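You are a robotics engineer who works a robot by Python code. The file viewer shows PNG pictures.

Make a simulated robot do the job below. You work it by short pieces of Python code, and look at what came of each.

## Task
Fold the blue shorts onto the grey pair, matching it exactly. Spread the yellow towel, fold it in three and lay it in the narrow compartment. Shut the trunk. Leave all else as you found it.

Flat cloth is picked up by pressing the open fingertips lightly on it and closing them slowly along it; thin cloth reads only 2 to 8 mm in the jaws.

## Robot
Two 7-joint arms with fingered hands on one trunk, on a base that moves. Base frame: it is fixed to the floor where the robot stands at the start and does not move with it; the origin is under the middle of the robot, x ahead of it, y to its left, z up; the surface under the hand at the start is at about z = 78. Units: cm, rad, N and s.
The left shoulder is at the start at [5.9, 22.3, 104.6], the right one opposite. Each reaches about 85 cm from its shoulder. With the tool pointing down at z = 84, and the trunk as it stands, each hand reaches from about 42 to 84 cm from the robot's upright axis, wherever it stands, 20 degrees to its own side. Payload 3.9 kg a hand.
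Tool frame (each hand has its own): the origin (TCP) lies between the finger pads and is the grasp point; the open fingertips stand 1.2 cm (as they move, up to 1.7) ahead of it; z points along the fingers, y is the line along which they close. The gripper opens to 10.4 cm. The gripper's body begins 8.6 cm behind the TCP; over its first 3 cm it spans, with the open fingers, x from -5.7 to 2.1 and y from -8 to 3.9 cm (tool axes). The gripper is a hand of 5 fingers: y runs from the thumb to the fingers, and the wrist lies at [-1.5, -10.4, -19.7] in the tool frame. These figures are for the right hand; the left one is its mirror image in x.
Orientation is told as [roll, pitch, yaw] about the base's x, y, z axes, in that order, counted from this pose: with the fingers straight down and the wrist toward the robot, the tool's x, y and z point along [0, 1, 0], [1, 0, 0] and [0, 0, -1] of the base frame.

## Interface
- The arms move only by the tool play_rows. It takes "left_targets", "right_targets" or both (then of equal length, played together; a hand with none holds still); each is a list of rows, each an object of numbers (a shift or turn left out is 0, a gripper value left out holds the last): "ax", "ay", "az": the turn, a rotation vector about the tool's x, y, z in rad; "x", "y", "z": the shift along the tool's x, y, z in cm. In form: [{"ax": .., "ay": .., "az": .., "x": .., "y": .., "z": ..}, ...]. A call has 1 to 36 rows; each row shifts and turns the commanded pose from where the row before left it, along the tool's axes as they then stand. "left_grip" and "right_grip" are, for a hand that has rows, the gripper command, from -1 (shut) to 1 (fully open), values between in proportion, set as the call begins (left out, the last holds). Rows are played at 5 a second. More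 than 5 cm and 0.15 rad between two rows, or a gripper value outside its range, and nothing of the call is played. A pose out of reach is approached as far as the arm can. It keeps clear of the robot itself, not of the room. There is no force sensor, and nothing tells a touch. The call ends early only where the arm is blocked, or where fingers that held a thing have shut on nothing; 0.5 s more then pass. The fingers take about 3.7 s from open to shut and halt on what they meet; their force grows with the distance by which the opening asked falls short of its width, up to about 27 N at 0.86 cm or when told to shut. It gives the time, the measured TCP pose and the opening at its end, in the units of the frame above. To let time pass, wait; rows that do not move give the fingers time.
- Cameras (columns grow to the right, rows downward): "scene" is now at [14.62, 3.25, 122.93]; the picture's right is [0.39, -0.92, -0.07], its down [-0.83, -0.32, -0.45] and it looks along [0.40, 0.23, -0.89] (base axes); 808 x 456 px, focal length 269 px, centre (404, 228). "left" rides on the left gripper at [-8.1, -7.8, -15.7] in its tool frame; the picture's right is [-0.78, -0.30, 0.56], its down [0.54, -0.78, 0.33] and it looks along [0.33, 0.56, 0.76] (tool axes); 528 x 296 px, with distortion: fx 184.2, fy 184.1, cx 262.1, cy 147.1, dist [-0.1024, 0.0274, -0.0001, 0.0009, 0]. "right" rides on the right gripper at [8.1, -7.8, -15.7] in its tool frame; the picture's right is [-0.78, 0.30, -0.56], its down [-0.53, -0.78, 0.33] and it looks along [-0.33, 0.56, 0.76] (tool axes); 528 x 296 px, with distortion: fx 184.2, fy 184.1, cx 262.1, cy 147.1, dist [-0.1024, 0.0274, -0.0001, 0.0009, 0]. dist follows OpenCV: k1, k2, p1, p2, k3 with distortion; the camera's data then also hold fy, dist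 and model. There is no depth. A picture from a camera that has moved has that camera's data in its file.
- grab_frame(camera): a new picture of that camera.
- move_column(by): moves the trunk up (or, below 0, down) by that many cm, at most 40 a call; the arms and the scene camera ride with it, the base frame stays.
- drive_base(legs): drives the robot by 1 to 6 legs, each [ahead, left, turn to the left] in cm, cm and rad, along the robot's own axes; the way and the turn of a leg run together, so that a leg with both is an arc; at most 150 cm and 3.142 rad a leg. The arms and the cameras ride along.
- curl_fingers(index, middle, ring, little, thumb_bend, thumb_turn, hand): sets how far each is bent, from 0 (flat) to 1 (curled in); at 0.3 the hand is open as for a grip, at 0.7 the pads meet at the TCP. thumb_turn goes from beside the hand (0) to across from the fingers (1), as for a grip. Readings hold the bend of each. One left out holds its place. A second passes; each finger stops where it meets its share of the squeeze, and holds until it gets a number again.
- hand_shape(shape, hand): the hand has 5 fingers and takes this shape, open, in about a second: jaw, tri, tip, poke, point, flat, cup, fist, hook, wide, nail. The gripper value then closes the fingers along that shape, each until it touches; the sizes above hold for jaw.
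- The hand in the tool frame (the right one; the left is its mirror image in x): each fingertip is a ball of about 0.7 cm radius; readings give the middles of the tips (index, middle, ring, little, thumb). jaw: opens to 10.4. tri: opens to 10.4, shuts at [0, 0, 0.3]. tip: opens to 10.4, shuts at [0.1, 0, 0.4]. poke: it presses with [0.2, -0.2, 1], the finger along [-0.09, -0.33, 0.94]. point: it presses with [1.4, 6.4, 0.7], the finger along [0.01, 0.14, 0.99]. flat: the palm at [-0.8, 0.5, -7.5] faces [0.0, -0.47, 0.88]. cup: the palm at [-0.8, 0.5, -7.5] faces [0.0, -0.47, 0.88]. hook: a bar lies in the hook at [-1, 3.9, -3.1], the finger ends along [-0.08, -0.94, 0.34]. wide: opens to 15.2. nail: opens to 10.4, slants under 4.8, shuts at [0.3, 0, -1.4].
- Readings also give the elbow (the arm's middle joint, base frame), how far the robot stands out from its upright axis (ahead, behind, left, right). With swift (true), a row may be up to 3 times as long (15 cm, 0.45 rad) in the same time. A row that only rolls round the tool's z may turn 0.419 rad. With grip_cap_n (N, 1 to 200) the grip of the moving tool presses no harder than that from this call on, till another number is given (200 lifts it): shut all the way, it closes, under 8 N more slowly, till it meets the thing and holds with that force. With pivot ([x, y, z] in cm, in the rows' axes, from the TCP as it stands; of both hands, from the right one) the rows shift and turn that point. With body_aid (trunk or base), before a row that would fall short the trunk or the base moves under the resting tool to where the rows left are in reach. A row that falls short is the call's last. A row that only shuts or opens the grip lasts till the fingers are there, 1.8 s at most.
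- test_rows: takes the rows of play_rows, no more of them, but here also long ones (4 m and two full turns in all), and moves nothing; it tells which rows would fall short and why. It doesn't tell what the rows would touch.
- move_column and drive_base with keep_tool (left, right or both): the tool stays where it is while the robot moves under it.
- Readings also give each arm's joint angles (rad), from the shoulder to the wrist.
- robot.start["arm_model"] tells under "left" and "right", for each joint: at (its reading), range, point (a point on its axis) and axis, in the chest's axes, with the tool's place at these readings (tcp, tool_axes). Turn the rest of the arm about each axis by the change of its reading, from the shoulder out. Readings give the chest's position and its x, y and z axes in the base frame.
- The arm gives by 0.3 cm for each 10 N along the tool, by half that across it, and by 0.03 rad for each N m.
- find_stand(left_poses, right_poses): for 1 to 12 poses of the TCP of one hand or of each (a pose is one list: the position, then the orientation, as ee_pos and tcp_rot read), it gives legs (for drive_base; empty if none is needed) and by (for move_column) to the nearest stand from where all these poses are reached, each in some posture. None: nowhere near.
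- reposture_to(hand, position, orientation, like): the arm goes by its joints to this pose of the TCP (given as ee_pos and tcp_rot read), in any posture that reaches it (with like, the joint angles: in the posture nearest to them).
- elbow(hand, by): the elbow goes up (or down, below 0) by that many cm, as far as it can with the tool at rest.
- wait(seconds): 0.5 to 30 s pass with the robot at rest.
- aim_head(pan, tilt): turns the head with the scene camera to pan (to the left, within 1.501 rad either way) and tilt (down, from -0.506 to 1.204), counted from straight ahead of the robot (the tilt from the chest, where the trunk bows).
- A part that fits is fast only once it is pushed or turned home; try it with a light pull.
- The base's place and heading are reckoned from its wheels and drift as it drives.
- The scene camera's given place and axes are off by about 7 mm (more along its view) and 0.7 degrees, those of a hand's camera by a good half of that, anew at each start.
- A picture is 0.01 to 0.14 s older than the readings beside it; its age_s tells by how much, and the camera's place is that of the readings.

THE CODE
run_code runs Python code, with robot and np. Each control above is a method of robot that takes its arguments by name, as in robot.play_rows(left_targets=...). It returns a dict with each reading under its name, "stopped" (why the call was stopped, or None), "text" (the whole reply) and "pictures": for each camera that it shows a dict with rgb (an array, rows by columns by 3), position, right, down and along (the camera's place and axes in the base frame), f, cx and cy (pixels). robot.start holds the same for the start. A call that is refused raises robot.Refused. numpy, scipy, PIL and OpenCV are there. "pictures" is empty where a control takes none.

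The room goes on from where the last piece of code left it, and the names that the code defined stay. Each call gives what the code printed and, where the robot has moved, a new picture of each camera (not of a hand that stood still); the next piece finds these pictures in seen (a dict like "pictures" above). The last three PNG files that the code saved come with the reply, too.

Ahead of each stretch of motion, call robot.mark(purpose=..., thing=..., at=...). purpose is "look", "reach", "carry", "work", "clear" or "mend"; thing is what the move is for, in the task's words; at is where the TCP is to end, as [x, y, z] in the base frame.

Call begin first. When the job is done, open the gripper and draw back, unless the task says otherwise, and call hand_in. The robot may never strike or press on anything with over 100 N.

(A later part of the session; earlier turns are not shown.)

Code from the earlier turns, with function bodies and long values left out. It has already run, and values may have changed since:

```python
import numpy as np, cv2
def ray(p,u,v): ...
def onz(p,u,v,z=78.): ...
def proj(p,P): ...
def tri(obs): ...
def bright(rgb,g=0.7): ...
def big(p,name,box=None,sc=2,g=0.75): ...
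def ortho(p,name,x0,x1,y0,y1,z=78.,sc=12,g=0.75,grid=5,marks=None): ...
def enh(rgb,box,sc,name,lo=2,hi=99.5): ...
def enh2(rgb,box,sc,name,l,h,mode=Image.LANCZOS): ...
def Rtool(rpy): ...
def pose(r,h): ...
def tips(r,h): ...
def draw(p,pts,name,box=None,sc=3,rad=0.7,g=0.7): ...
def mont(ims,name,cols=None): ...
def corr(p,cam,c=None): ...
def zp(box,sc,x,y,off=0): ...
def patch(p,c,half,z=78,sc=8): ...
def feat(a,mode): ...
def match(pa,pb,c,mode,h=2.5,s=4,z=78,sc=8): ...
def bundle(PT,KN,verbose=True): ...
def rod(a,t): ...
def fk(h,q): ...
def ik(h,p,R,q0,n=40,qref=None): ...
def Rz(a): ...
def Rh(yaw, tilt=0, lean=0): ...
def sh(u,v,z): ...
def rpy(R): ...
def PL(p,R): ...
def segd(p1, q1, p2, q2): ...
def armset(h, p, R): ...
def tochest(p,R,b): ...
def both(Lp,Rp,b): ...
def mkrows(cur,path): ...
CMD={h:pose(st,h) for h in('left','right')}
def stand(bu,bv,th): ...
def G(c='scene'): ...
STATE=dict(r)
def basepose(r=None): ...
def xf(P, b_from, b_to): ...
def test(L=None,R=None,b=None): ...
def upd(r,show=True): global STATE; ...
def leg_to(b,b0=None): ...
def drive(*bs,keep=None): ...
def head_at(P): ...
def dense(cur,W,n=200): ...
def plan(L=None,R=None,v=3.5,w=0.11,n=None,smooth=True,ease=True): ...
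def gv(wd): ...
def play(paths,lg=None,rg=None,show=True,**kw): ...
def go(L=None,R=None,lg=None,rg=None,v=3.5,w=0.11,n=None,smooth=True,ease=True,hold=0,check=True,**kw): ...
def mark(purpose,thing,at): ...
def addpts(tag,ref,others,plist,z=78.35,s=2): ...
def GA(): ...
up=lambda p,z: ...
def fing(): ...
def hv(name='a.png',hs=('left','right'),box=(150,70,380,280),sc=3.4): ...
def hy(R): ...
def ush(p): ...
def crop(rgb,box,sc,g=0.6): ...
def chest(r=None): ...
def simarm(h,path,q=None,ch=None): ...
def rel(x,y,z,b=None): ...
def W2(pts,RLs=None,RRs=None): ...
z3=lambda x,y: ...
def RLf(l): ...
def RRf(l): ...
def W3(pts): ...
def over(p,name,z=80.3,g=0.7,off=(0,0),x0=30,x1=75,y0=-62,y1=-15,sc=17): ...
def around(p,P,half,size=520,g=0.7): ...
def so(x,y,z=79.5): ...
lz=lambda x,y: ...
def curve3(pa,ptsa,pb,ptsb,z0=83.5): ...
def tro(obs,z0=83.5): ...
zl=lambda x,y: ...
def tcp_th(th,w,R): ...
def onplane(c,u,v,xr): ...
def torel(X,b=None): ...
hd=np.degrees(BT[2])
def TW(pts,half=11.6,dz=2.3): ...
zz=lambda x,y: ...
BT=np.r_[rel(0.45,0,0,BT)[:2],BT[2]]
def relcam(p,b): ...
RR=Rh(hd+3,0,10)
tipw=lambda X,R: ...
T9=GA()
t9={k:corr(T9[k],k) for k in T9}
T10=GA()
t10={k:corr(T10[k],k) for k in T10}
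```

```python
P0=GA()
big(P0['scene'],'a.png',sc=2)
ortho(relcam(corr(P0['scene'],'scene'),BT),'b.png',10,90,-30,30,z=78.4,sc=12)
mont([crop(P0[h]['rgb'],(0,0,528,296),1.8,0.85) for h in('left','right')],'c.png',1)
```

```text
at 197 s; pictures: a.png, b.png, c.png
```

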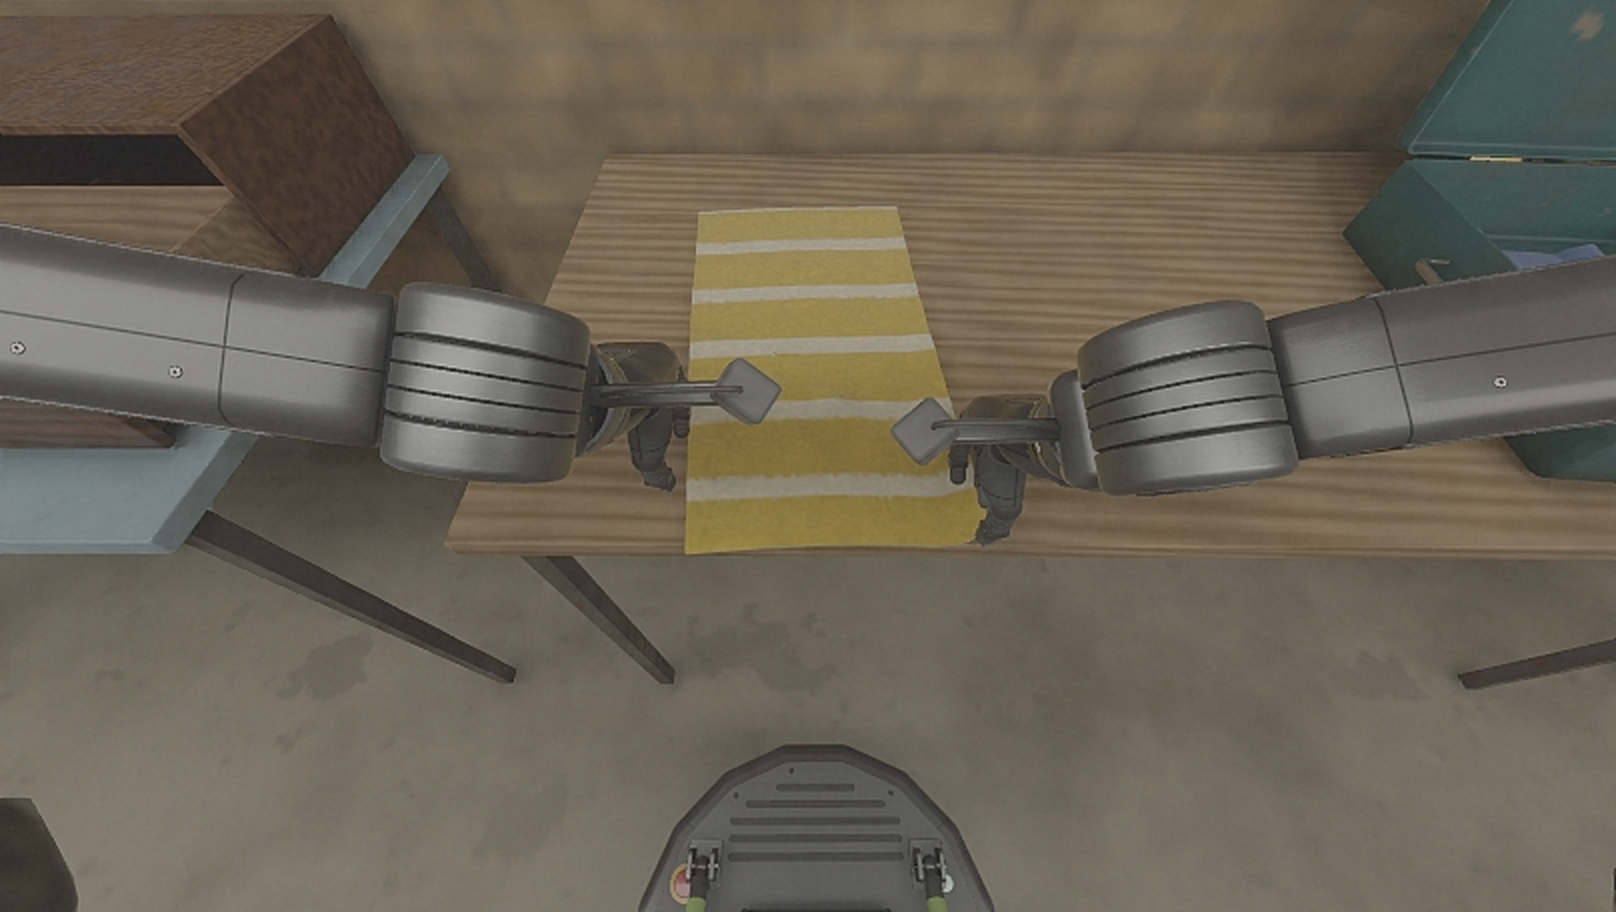

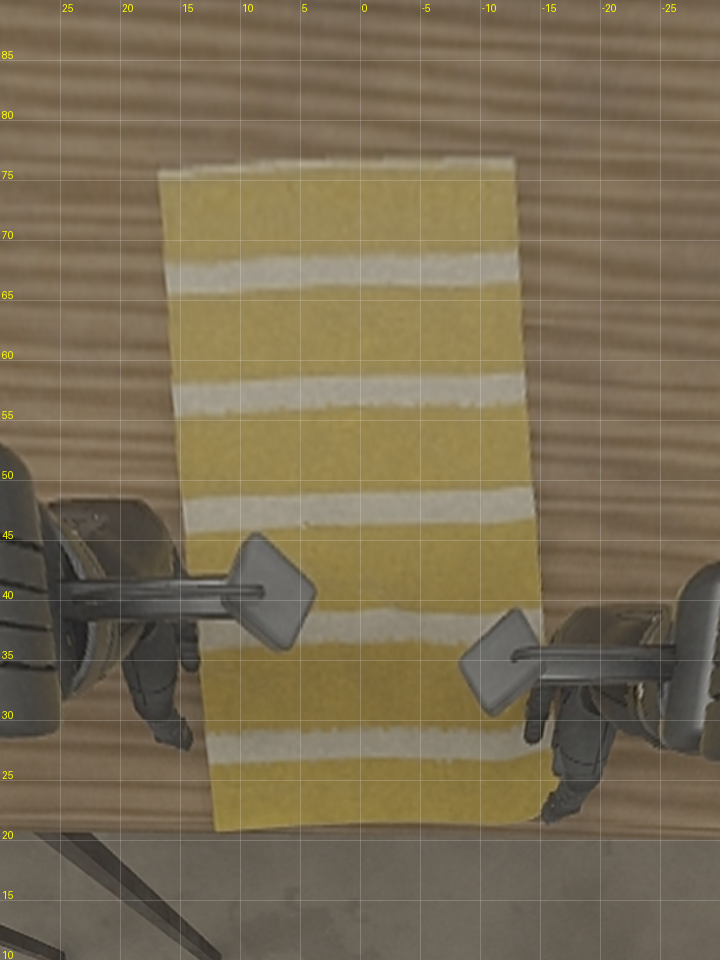

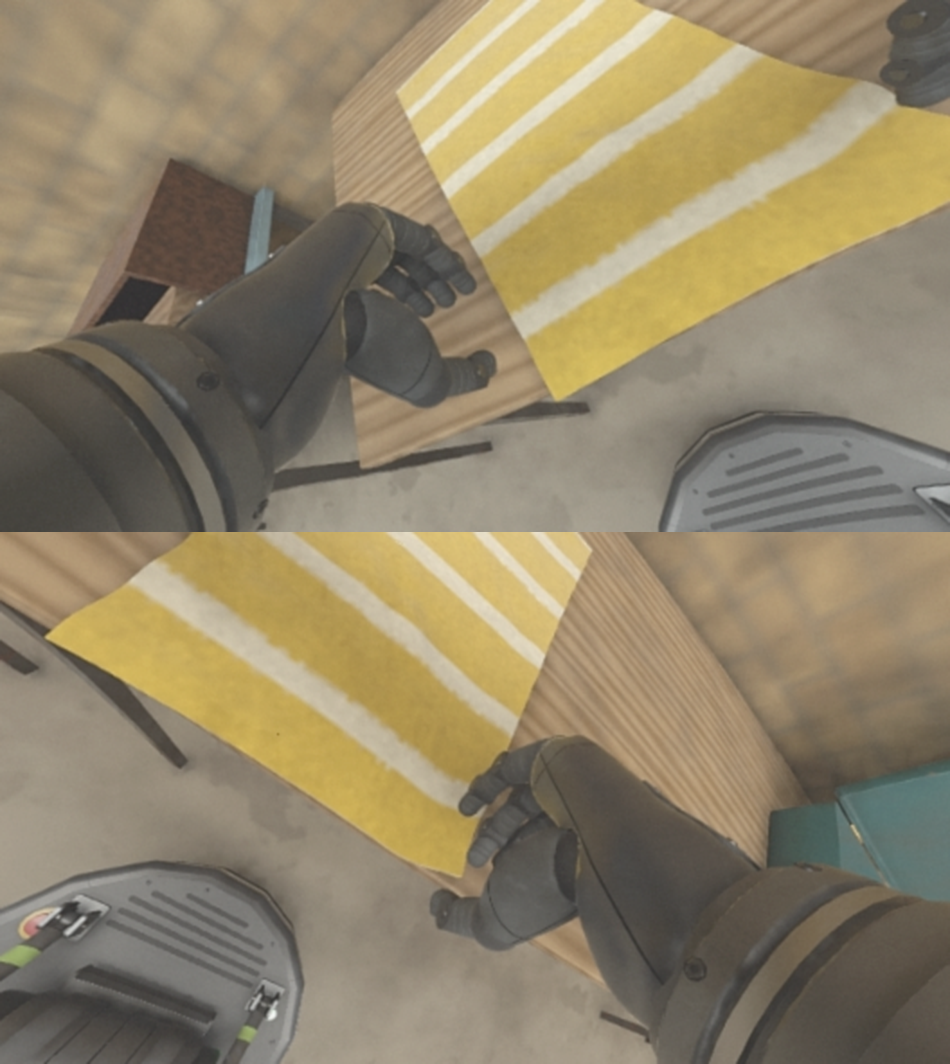

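```python
ims=[ortho(relcam(corr(P0[h],h),BT),None,15,50,-22,18,z=78.4,sc=20,g=0.85) for h in('left','right')]
mont(ims,'a.png')
for h in CMD: print(h,torel(CMD[h][0],BT),torel(STATE[h+'_ee_pos'],BT))
```

```text
left [25.5 12.  88. ] [25.44 12.01 88.03]
right [ 21.5  -13.23  85.35] [ 21.48 -13.25  85.37]
at 197 s; pictures: a.png
```

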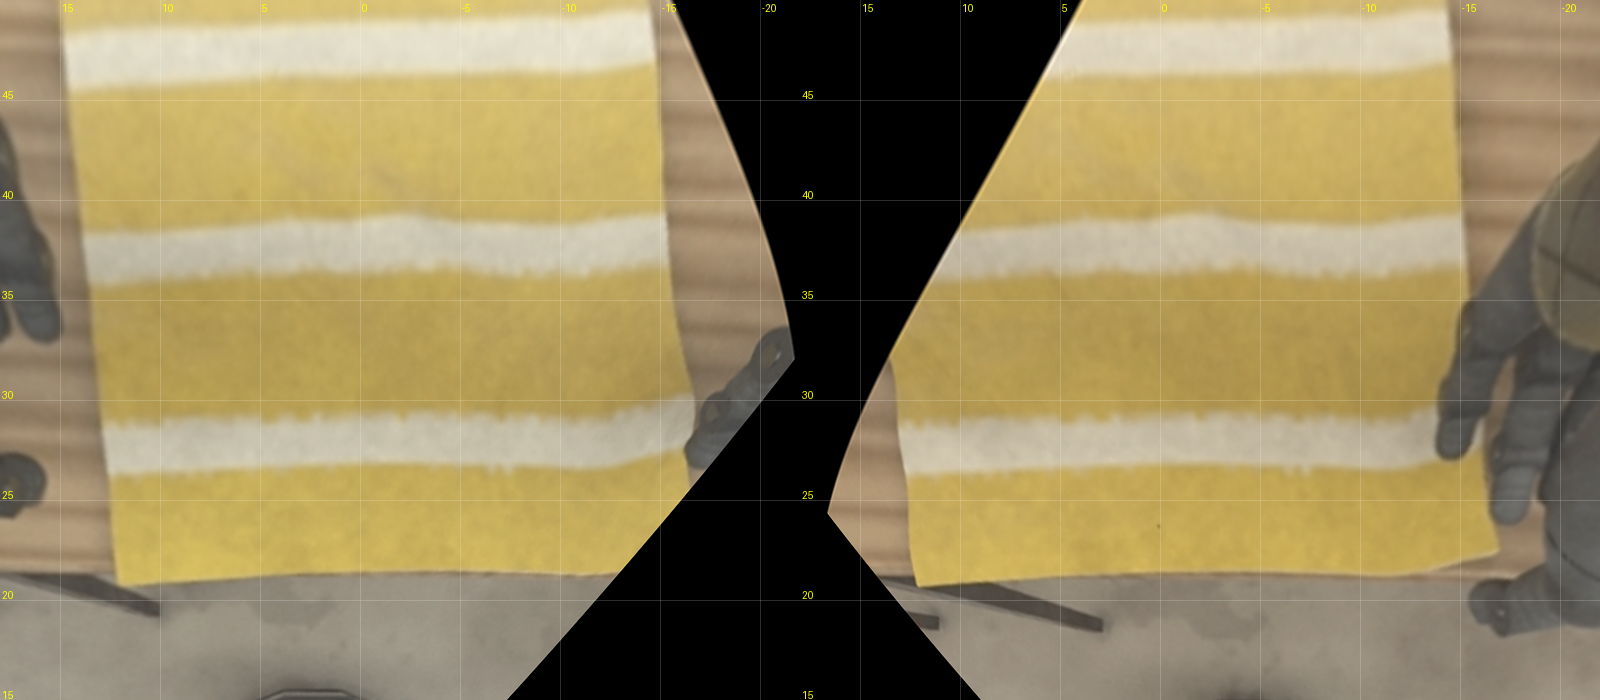

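```python
def TP(x,y,z,yaw=4,lean=0,tilt=0): return (rel(x,y,z,BT),Rh(hd+yaw,tilt,lean))
Lw=[TP(24.4,10.17,81.8,4,-1),TP(24.4,10.17,79.1,4,-1)]
Rw=[TP(25.05,-13.83,81.8,4,-1),TP(25.05,-13.83,79.1,4,-1)]
print(test(Lw,Rw))
for h,W in(('left',Lw),('right',Rw)):
    P=plan(**{'L' if h=='left' else 'R':W})[h]
    o=simarm(h,P); print(h,o[-1][0].round(2),o[-1][1].round(1),o[-1][2])
mark('reach','yellow towel',Lw[-1][0])
go(L=Lw,R=Rw,lg=3.5,rg=3.5,v=1.6,hold=1)
for h in CMD: print(h,STATE[h+'_shape'],np.array([torel(t,BT) for t in tips(STATE,h)]).round(2))
hv()
```

```text
every row is in reach
left [ 1.88  0.6  -2.    2.42  0.76 -1.51  2.02] [  9.   86.8 108.4] 3.075371110597373e-07
right [ 1.89  0.81 -2.02  2.44 -2.45  1.34 -1.39] [ 13.8   2.7 107.8] 4.959533696502131e-07
t 199.3 stopped None base [-20.59, 44.16, 0.105]
  left [17.74, 58.61, 79.39] [ 0.1 -1.4 10.3] w 3.58 elbow [9.1, 86.8, 108.6]
  right [21.06, 34.9, 79.42] [-0.2 -1.1 10.2] w 3.54 elbow [13.7, 2.8, 108.0]
   left joints allow a turn about the tool's z of [1.222, -1.047]
   right joints allow a turn about the tool's z of [5.061, -0.873]
   err left [ 0.   -0.05  0.29] [ 0.2 -0.3 -0.1]
   err right [-0.01  0.01  0.32] [-0.2 -0.1 -0.2]
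left jaw [[26.99  9.76 79.03]
 [26.73 11.38 79.05]
 [26.68 12.92 79.33]
 [26.82 14.6  80.57]
 [21.89  9.97 79.1 ]]
right jaw [[ 27.41 -13.09  79.06]
 [ 27.47 -14.75  79.06]
 [ 27.76 -16.46  79.47]
 [ 28.04 -17.79  80.71]
 [ 22.52 -14.09  79.07]]
at 199 s; pictures: scene, right, left, a.png
```

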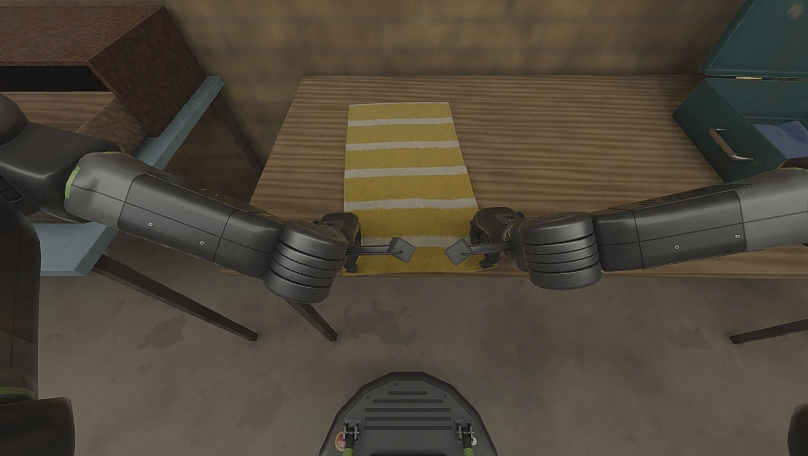

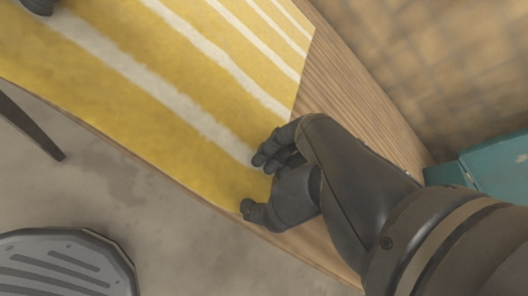

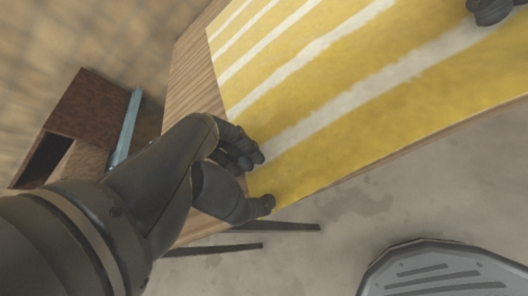

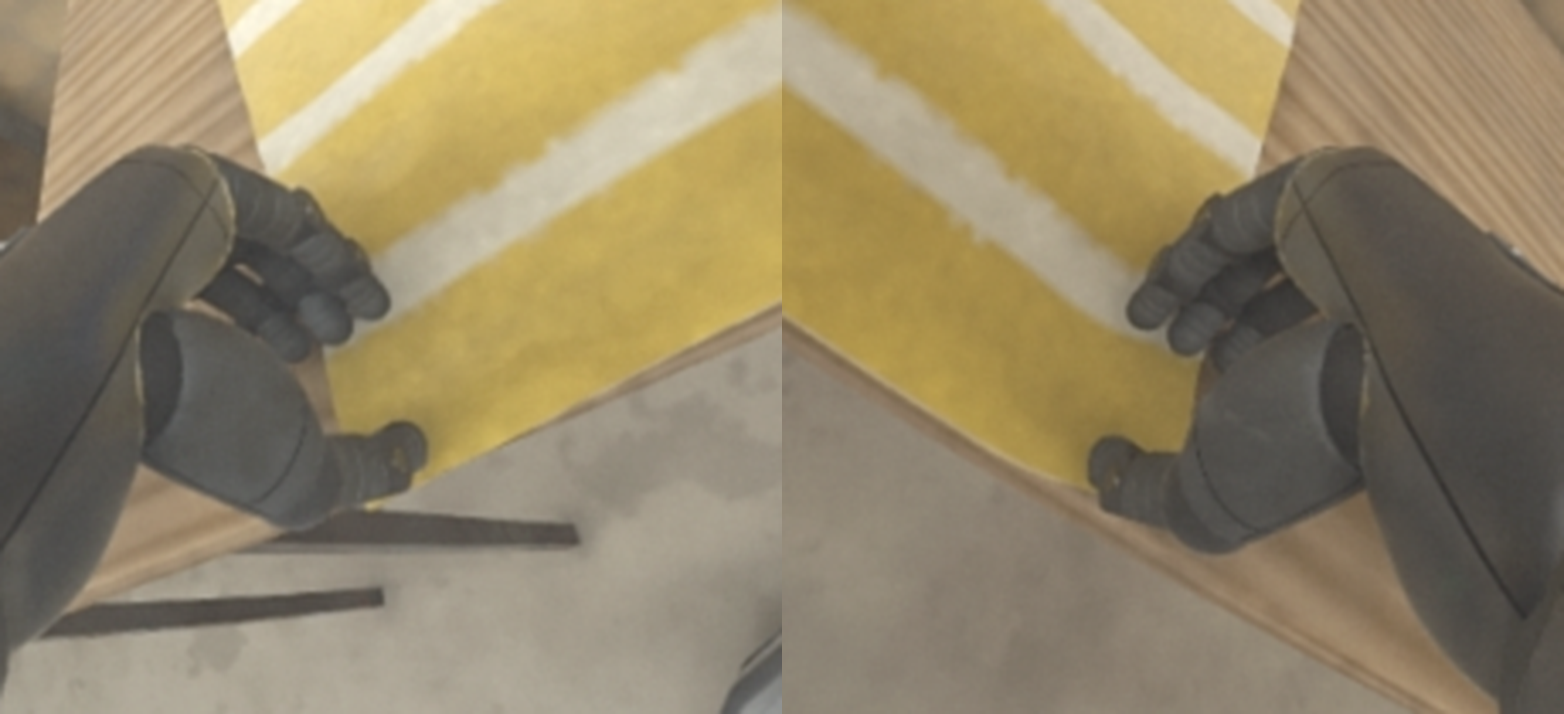

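```python
mark('work','yellow towel',TP(26.1,10.3,79.1)[0])
go(L=[TP(26.1,10.29,79.1,4,-1)],R=[TP(26.75,-13.71,79.1,4,-1)],lg=0,rg=0,n=6,ease=False,hold=4)
for h in CMD: print(h,STATE[h+'_bend'],np.array([torel(t,BT) for t in tips(STATE,h)]).round(2))
hv()
```

```text
t 202.0 stopped None base [-20.59, 44.16, 0.105]
  left [19.32, 58.91, 79.4] [ 0.1 -1.3 10.2] w 0.0 elbow [8.8, 87.1, 108.6]
  right [22.68, 35.25, 79.48] [-0.1 -1.2 10.4] w 0.0 elbow [13.9, 3.0, 108.1]
   left joints allow a turn about the tool's z of [1.222, -1.222]
   right joints allow a turn about the tool's z of [5.061, -0.873]
   err left [-0.09 -0.06  0.3 ] [ 0.2 -0.3 -0.2]
   err right [-0.06  0.05  0.38] [-0.1 -0.2  0. ]
left [0.71, 0.72, 0.72, 0.72, 0.64, 1.0] [[26.04  9.65 79.15]
 [26.08 11.32 79.05]
 [25.74 12.98 79.41]
 [25.9  14.49 80.67]
 [24.52 10.19 79.17]]
right [0.7, 0.71, 0.71, 0.72, 0.69, 1.0] [[ 27.08 -12.96  79.14]
 [ 27.02 -14.94  79.12]
 [ 26.83 -16.43  79.41]
 [ 27.13 -17.83  80.65]
 [ 25.59 -13.73  79.08]]
at 202 s; pictures: scene, right, left, a.png
```

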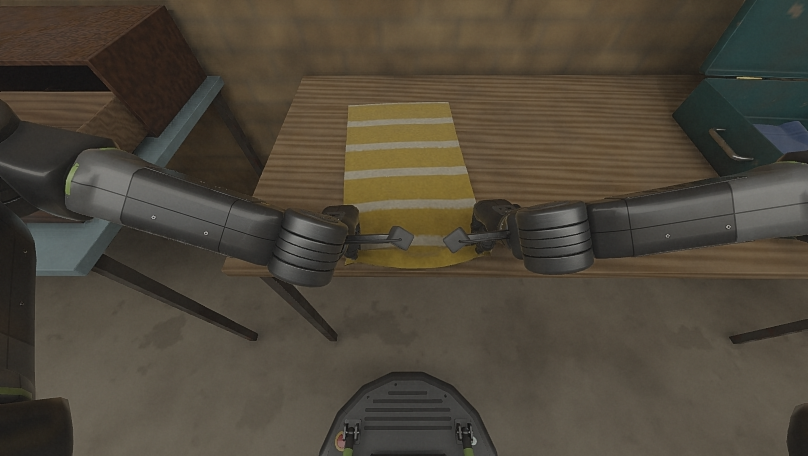

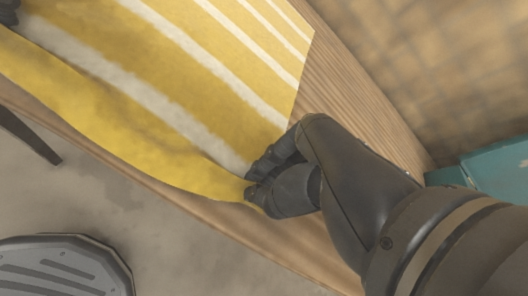

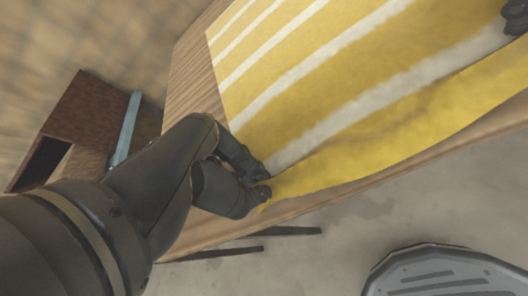

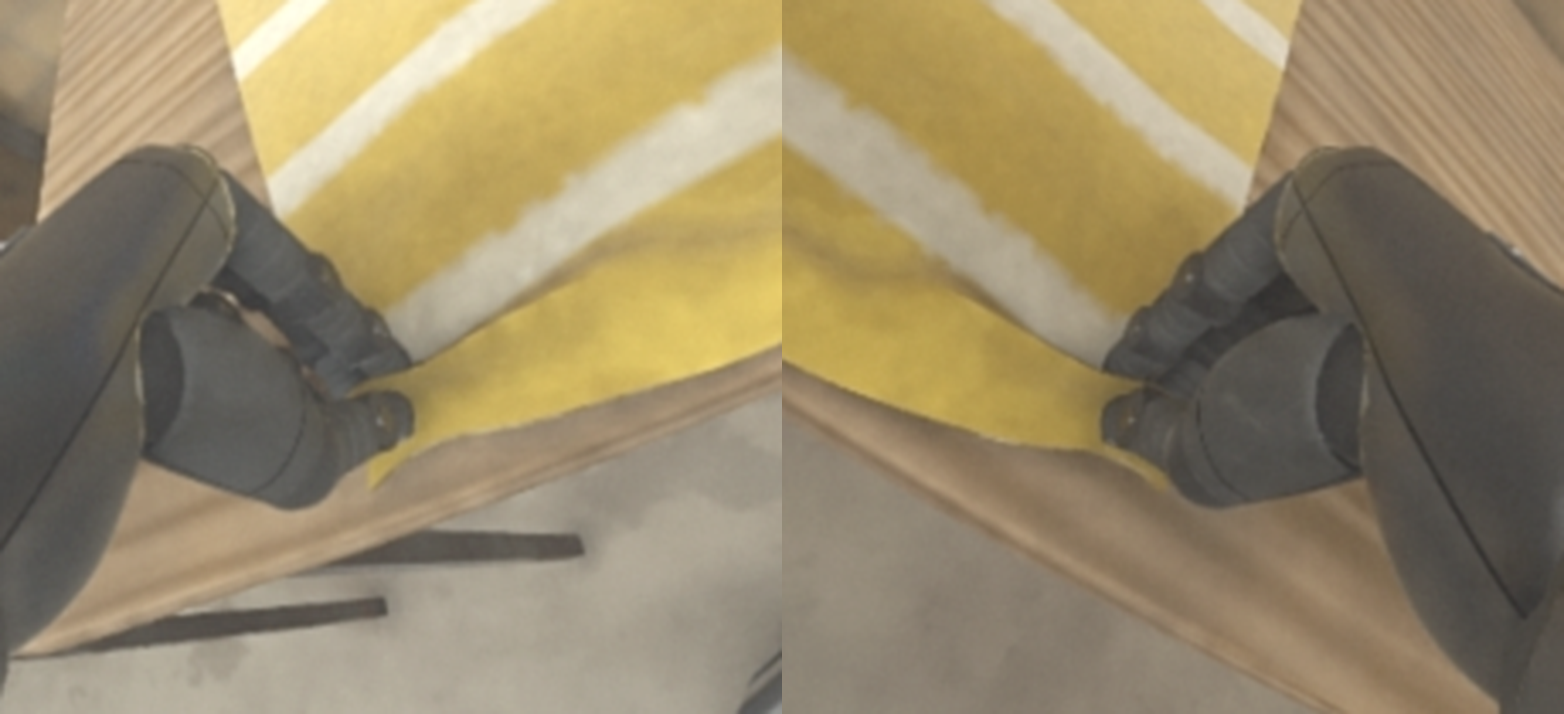

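```python
def F1(t,z,lean):
    # t: 0 at the pinch, 1 at the landing
    a=np.array([26.1,10.29])*(1-t)+np.array([51.6,12.75])*t
    b=np.array([26.75,-13.71])*(1-t)+np.array([52.0,-11.8])*t
    return TP(a[0],a[1],z,4,lean),TP(b[0],b[1],z,4,lean)
W=[F1(0.06,82.2,3),F1(0.28,87.3,14),F1(0.5,90.3,24)]
W2=[F1(0.75,87.3,25),F1(0.94,82.8,22),F1(1,81.0,20)]
print(test([w[0] for w in W+W2],[w[1] for w in W+W2]))
for i,h in enumerate(('left','right')):
    P=plan(**{'L' if h=='left' else 'R':[w[i] for w in W+W2]})[h]
    o=simarm(h,P)
    for k in (len(o)//2,-1): print(h,o[k][0].round(2),o[k][1].round(1),round(o[k][2],3))
```

```text
every row is in reach
left [ 2.02  0.49 -1.79  1.43  1.65 -1.4   1.  ] [ 10.1  83.6 112.9] 0.0
left [ 1.82  0.29 -1.83  0.92  1.58 -1.2   0.73] [ 13.9  77.8 106.9] 0.0
right [ 2.04  0.48 -1.84  1.39 -1.44  1.35 -2.33] [ 17.8  12.4 113.4] 0.0
right [ 1.82  0.23 -1.85  0.84 -1.49  1.17 -2.6 ] [ 20.4  20.4 106.9] 0.0
at 202 s; pictures: scene
```

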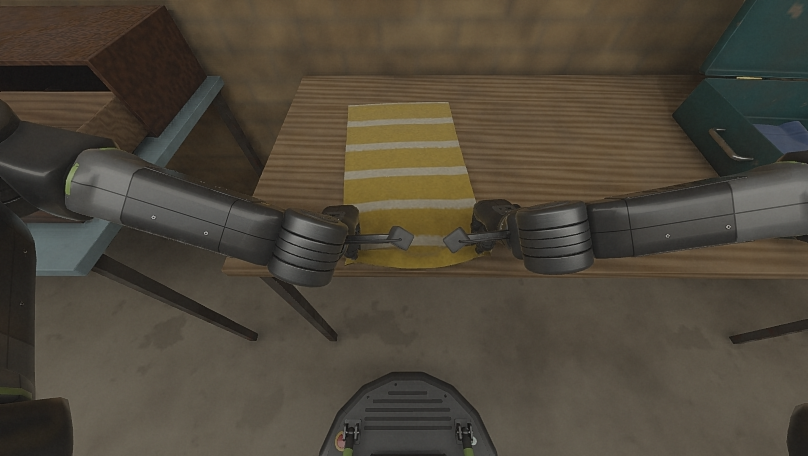

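```python
mark('work','yellow towel',W2[-1][0][0])
go(L=[w[0] for w in W],R=[w[1] for w in W],v=1.8,w=0.06)
P1=GA()
big(P1['scene'],'a.png',box=(270,70,560,300),sc=4)
mont([crop(P1[h]['rgb'],(0,0,528,296),1.8,0.85) for h in('left','right')],'c.png',1)
```

```text
t 204.8 stopped None base [-20.59, 44.16, 0.105]
  left [31.84, 61.55, 90.34] [-0.1 24.  10.2] w 0.0 elbow [9.3, 85.1, 113.3]
  right [35.09, 37.64, 90.34] [ 0.2 24.  10.5] w 0.0 elbow [16.9, 10.5, 113.8]
   left joints allow a turn about the tool's z of [2.094, -1.571]
   right joints allow a turn about the tool's z of [1.745, -0.524]
   err left [-0.11 -0.07  0.04] [-0.1 -0.  -0.2]
   err right [-0.09  0.08  0.04] [ 0.2  0.  -0. ]
at 205 s; pictures: scene, right, left, a.png, c.png
```

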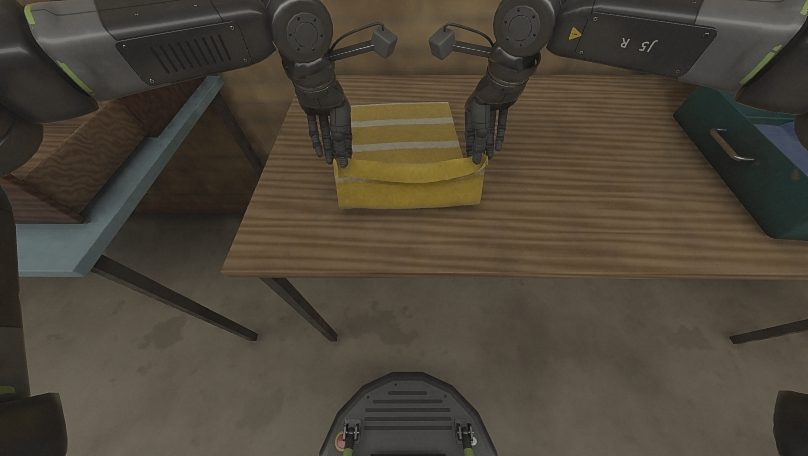

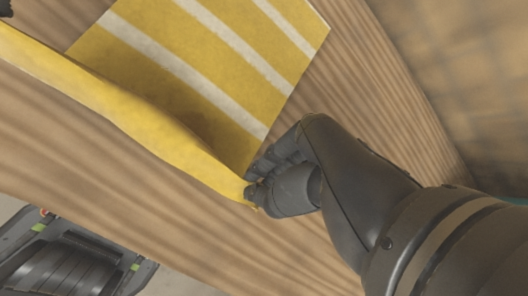

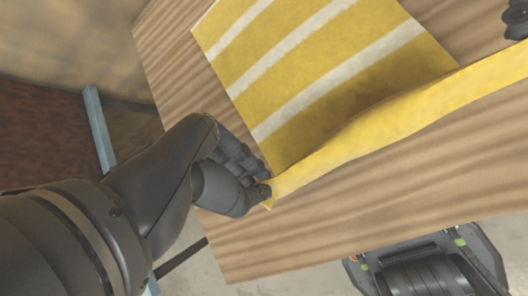

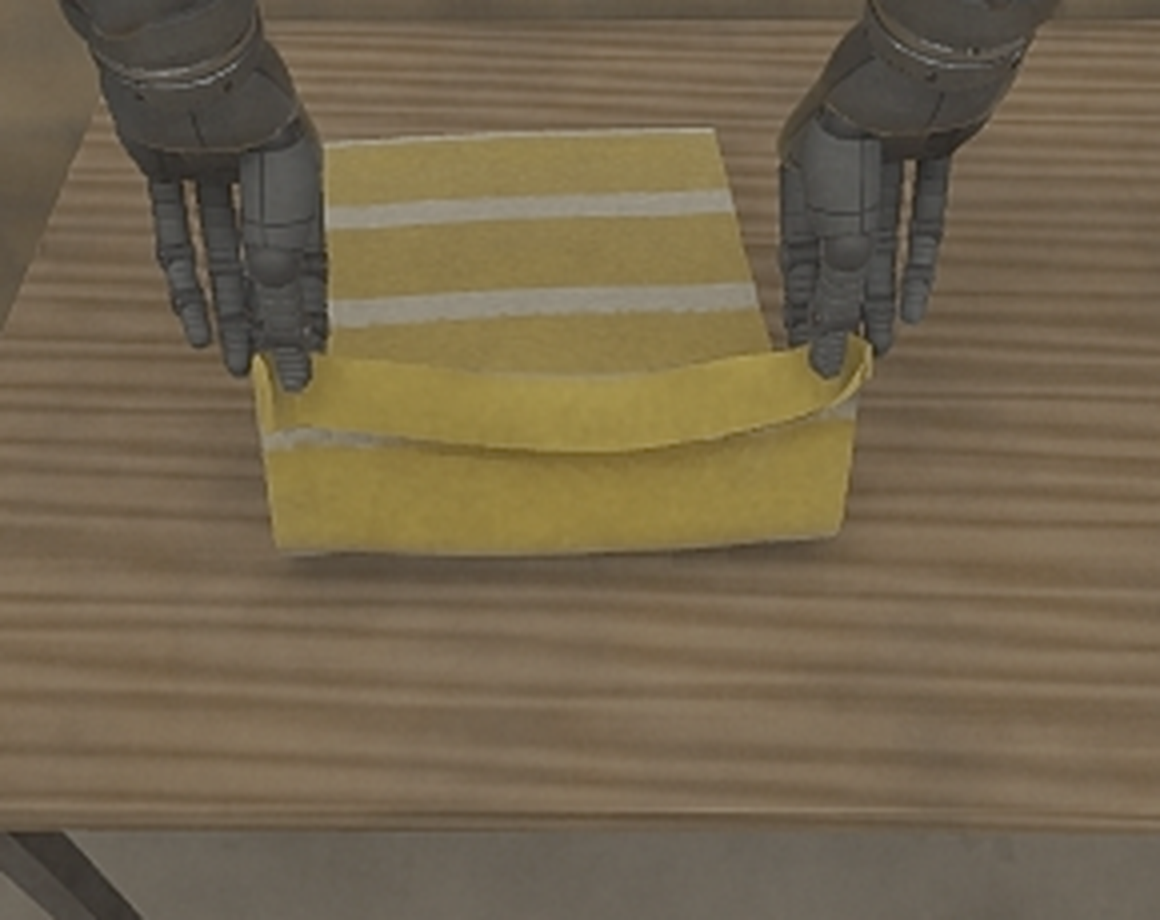

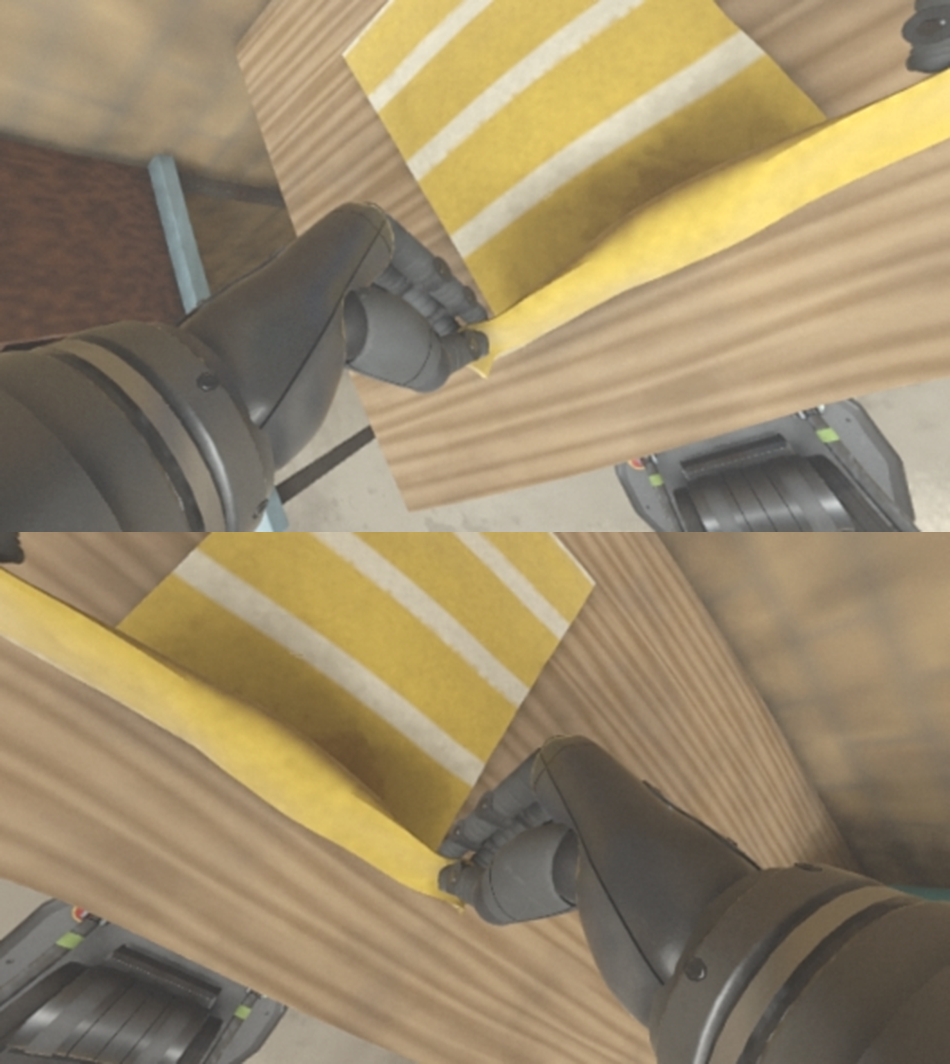

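```python
W2=[F1(0.75,87.0,25),F1(0.94,82.6,22),F1(1,80.7,20)]
go(L=[w[0] for w in W2],R=[w[1] for w in W2],v=1.6,w=0.06)
P1=GA()
big(P1['scene'],'a.png',box=(290,70,520,250),sc=5)
mont([crop(P1[h]['rgb'],(100,0,528,296) if h=='left' else (0,0,428,296),2,0.85) for h in('left','right')],'c.png',2)
ortho(relcam(corr(P1['scene'],'scene'),BT),'b.png',30,82,-22,24,z=78.6,sc=18)
```

```text
t 211.0 stopped None base [-20.59, 44.16, 0.105]
  left [44.45, 64.29, 80.79] [-0.1 19.8 10.3] w 0.0 elbow [13.8, 78.7, 106.7]
  right [47.61, 39.91, 80.76] [-0.2 19.9 10.5] w 0.0 elbow [20.5, 19.7, 106.7]
   left joints allow a turn about the tool's z of [1.047, -0.873]
   right joints allow a turn about the tool's z of [0.873, -0.175]
   err left [-0.03  0.02  0.09] [-0.1 -0.2 -0.1]
   err right [-0.01 -0.01  0.06] [-0.1 -0.1  0.1]
at 211 s; pictures: scene, right, left, a.png, c.png, b.png
```

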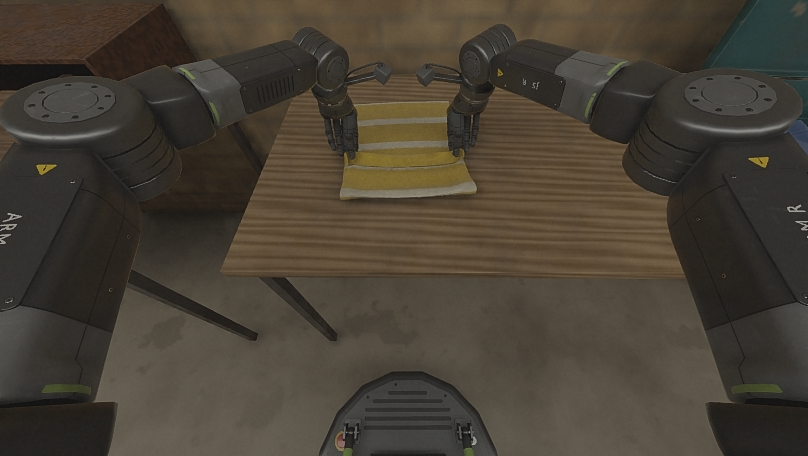

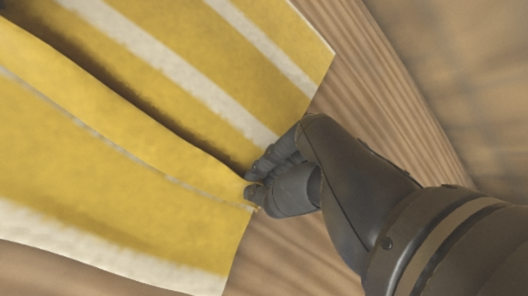

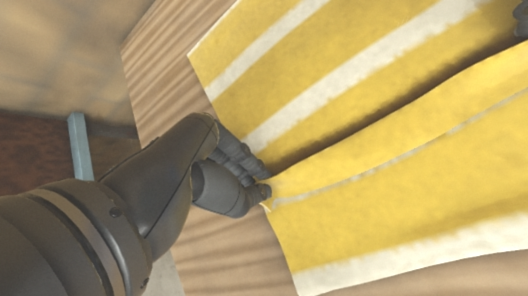

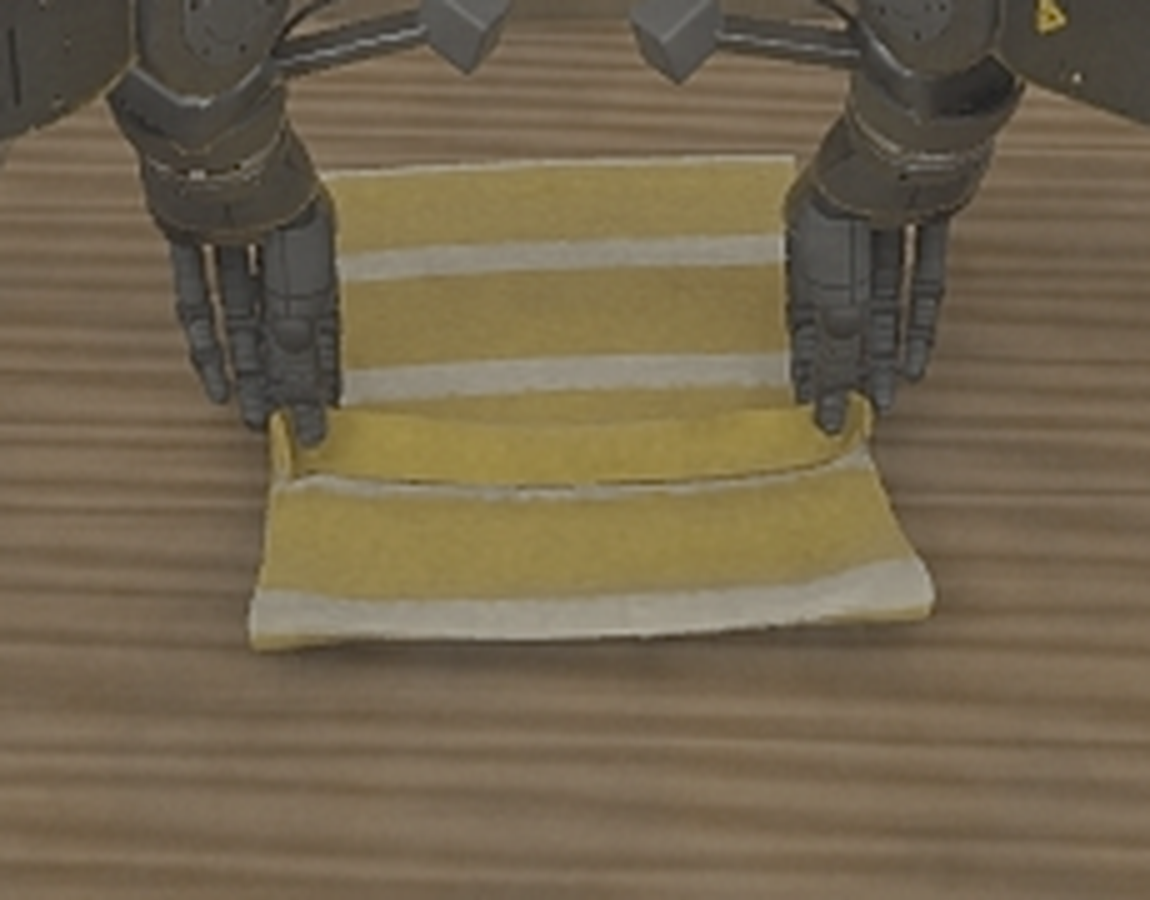

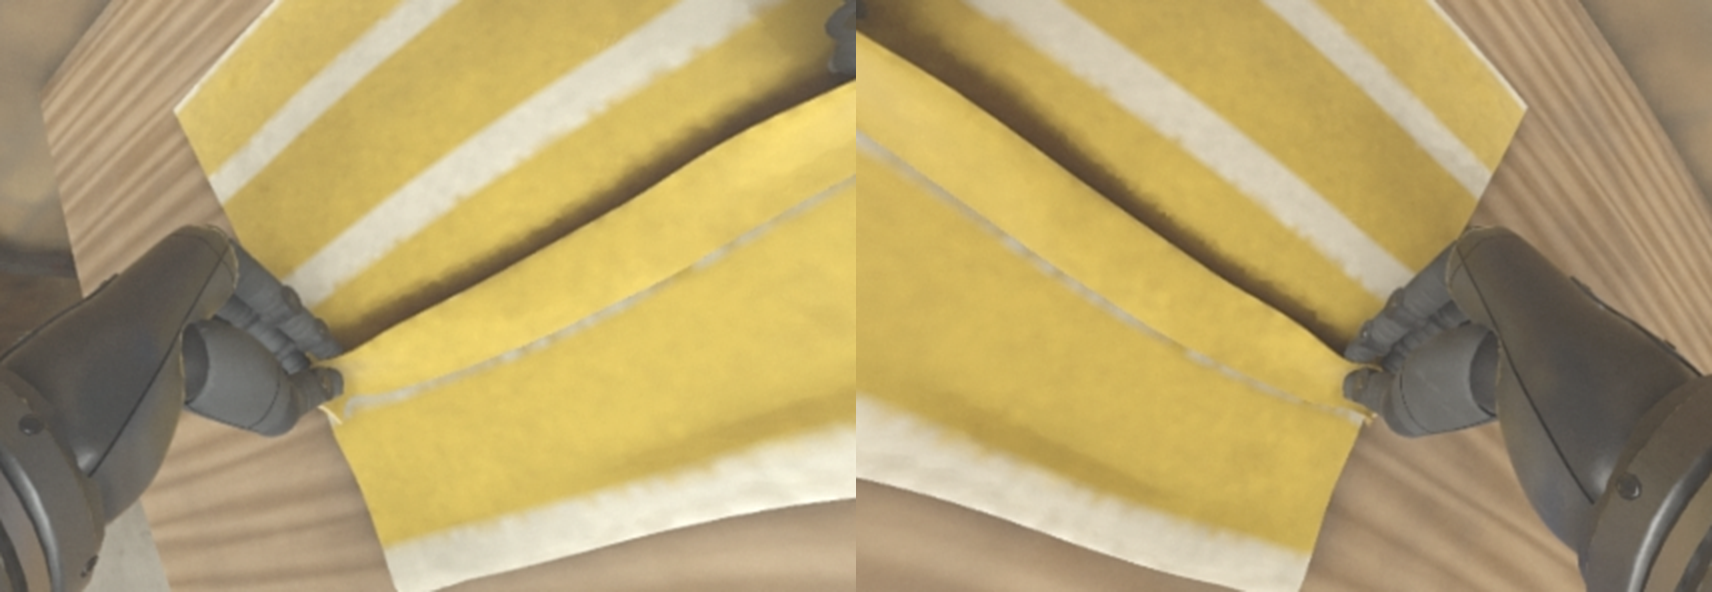

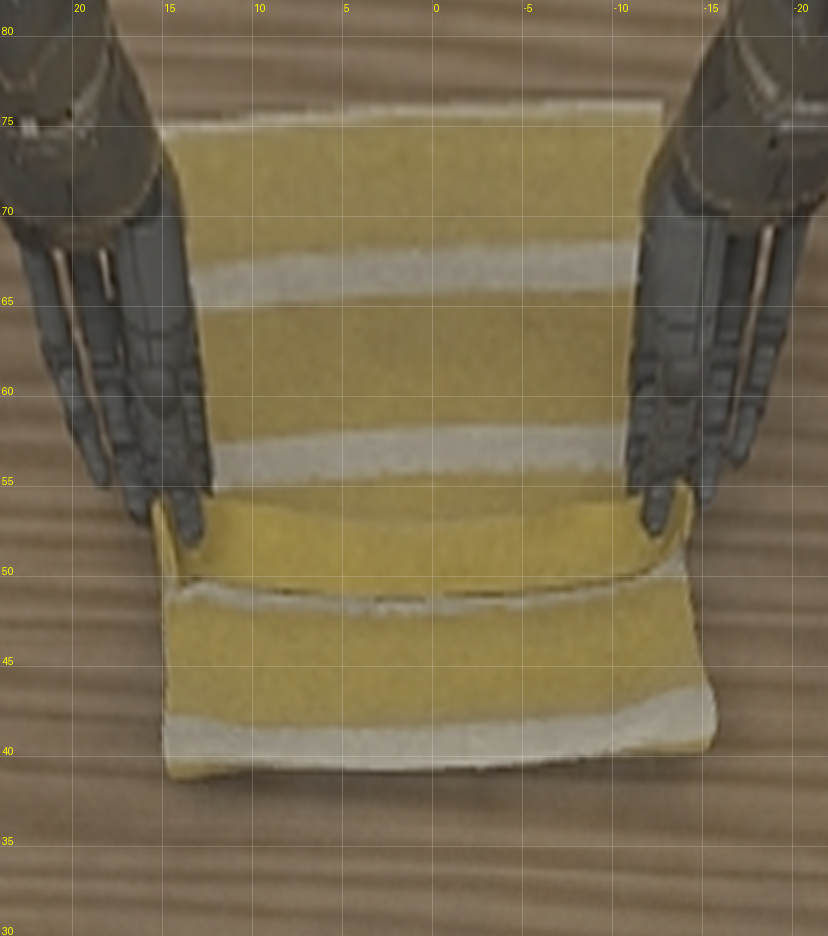

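```python
TH={h:torel(tips(STATE,h)[4],BT) for h in CMD}
for h in CMD: print(h,np.array([torel(t,BT) for t in tips(STATE,h)]).round(2))
def THP(x,y,z,w,lean,yaw=4):
    R=Rh(hd+yaw,0,lean); return (tcp_th(rel(x,y,z,BT),w,R),R)
Lw=[THP(TH['left'][0]+0.3,TH['left'][1]+0.02,80.15,2.8,4)]
Rw=[THP(TH['right'][0]+0.3,TH['right'][1]+0.02,80.15,2.8,4)]
mark('work','yellow towel',Lw[-1][0])
go(L=Lw,R=Rw,lg=2.8,rg=2.8,n=6,ease=False,hold=1)
for h in CMD: print(h,np.array([torel(t,BT) for t in tips(STATE,h)]).round(2))
P1=GA()
big(P1['scene'],'a.png',box=(290,70,520,250),sc=5)
hv('c.png')
```

```text
left [[51.57 12.22 80.47]
 [51.18 13.9  80.62]
 [51.31 15.51 80.82]
 [51.91 17.06 81.9 ]
 [50.12 12.65 81.  ]]
right [[ 52.15 -11.17  80.13]
 [ 52.1  -13.16  80.36]
 [ 52.11 -14.58  80.72]
 [ 52.84 -15.95  81.8 ]
 [ 50.87 -11.88  80.75]]
t 212.8 stopped None base [-20.59, 44.16, 0.105]
  left [45.35, 64.43, 80.38] [ 0.2  3.9 10.3] w 3.04 elbow [12.2, 81.9, 107.9]
  right [48.88, 40.18, 80.38] [ 0.   4.1 10.7] w 2.9 elbow [19.7, 15.5, 107.6]
   left joints allow a turn about the tool's z of [1.396, -1.222]
   right joints allow a turn about the tool's z of [1.222, -0.349]
   err left [-0.07 -0.01  0.08] [ 0.2 -0.1 -0.1]
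   err right [-0.02  0.03  0.08] [-0.   0.1  0.3]
left [[54.59 12.38 79.78]
 [54.46 14.1  79.84]
 [54.52 15.68 80.15]
 [54.61 17.29 81.4 ]
 [50.26 12.66 80.27]]
right [[ 55.29 -10.97  79.91]
 [ 55.34 -12.65  79.9 ]
 [ 55.68 -14.26  80.22]
 [ 56.07 -15.76  81.42]
 [ 51.06 -11.87  80.25]]
at 213 s; pictures: scene, right, left, a.png, c.png
```

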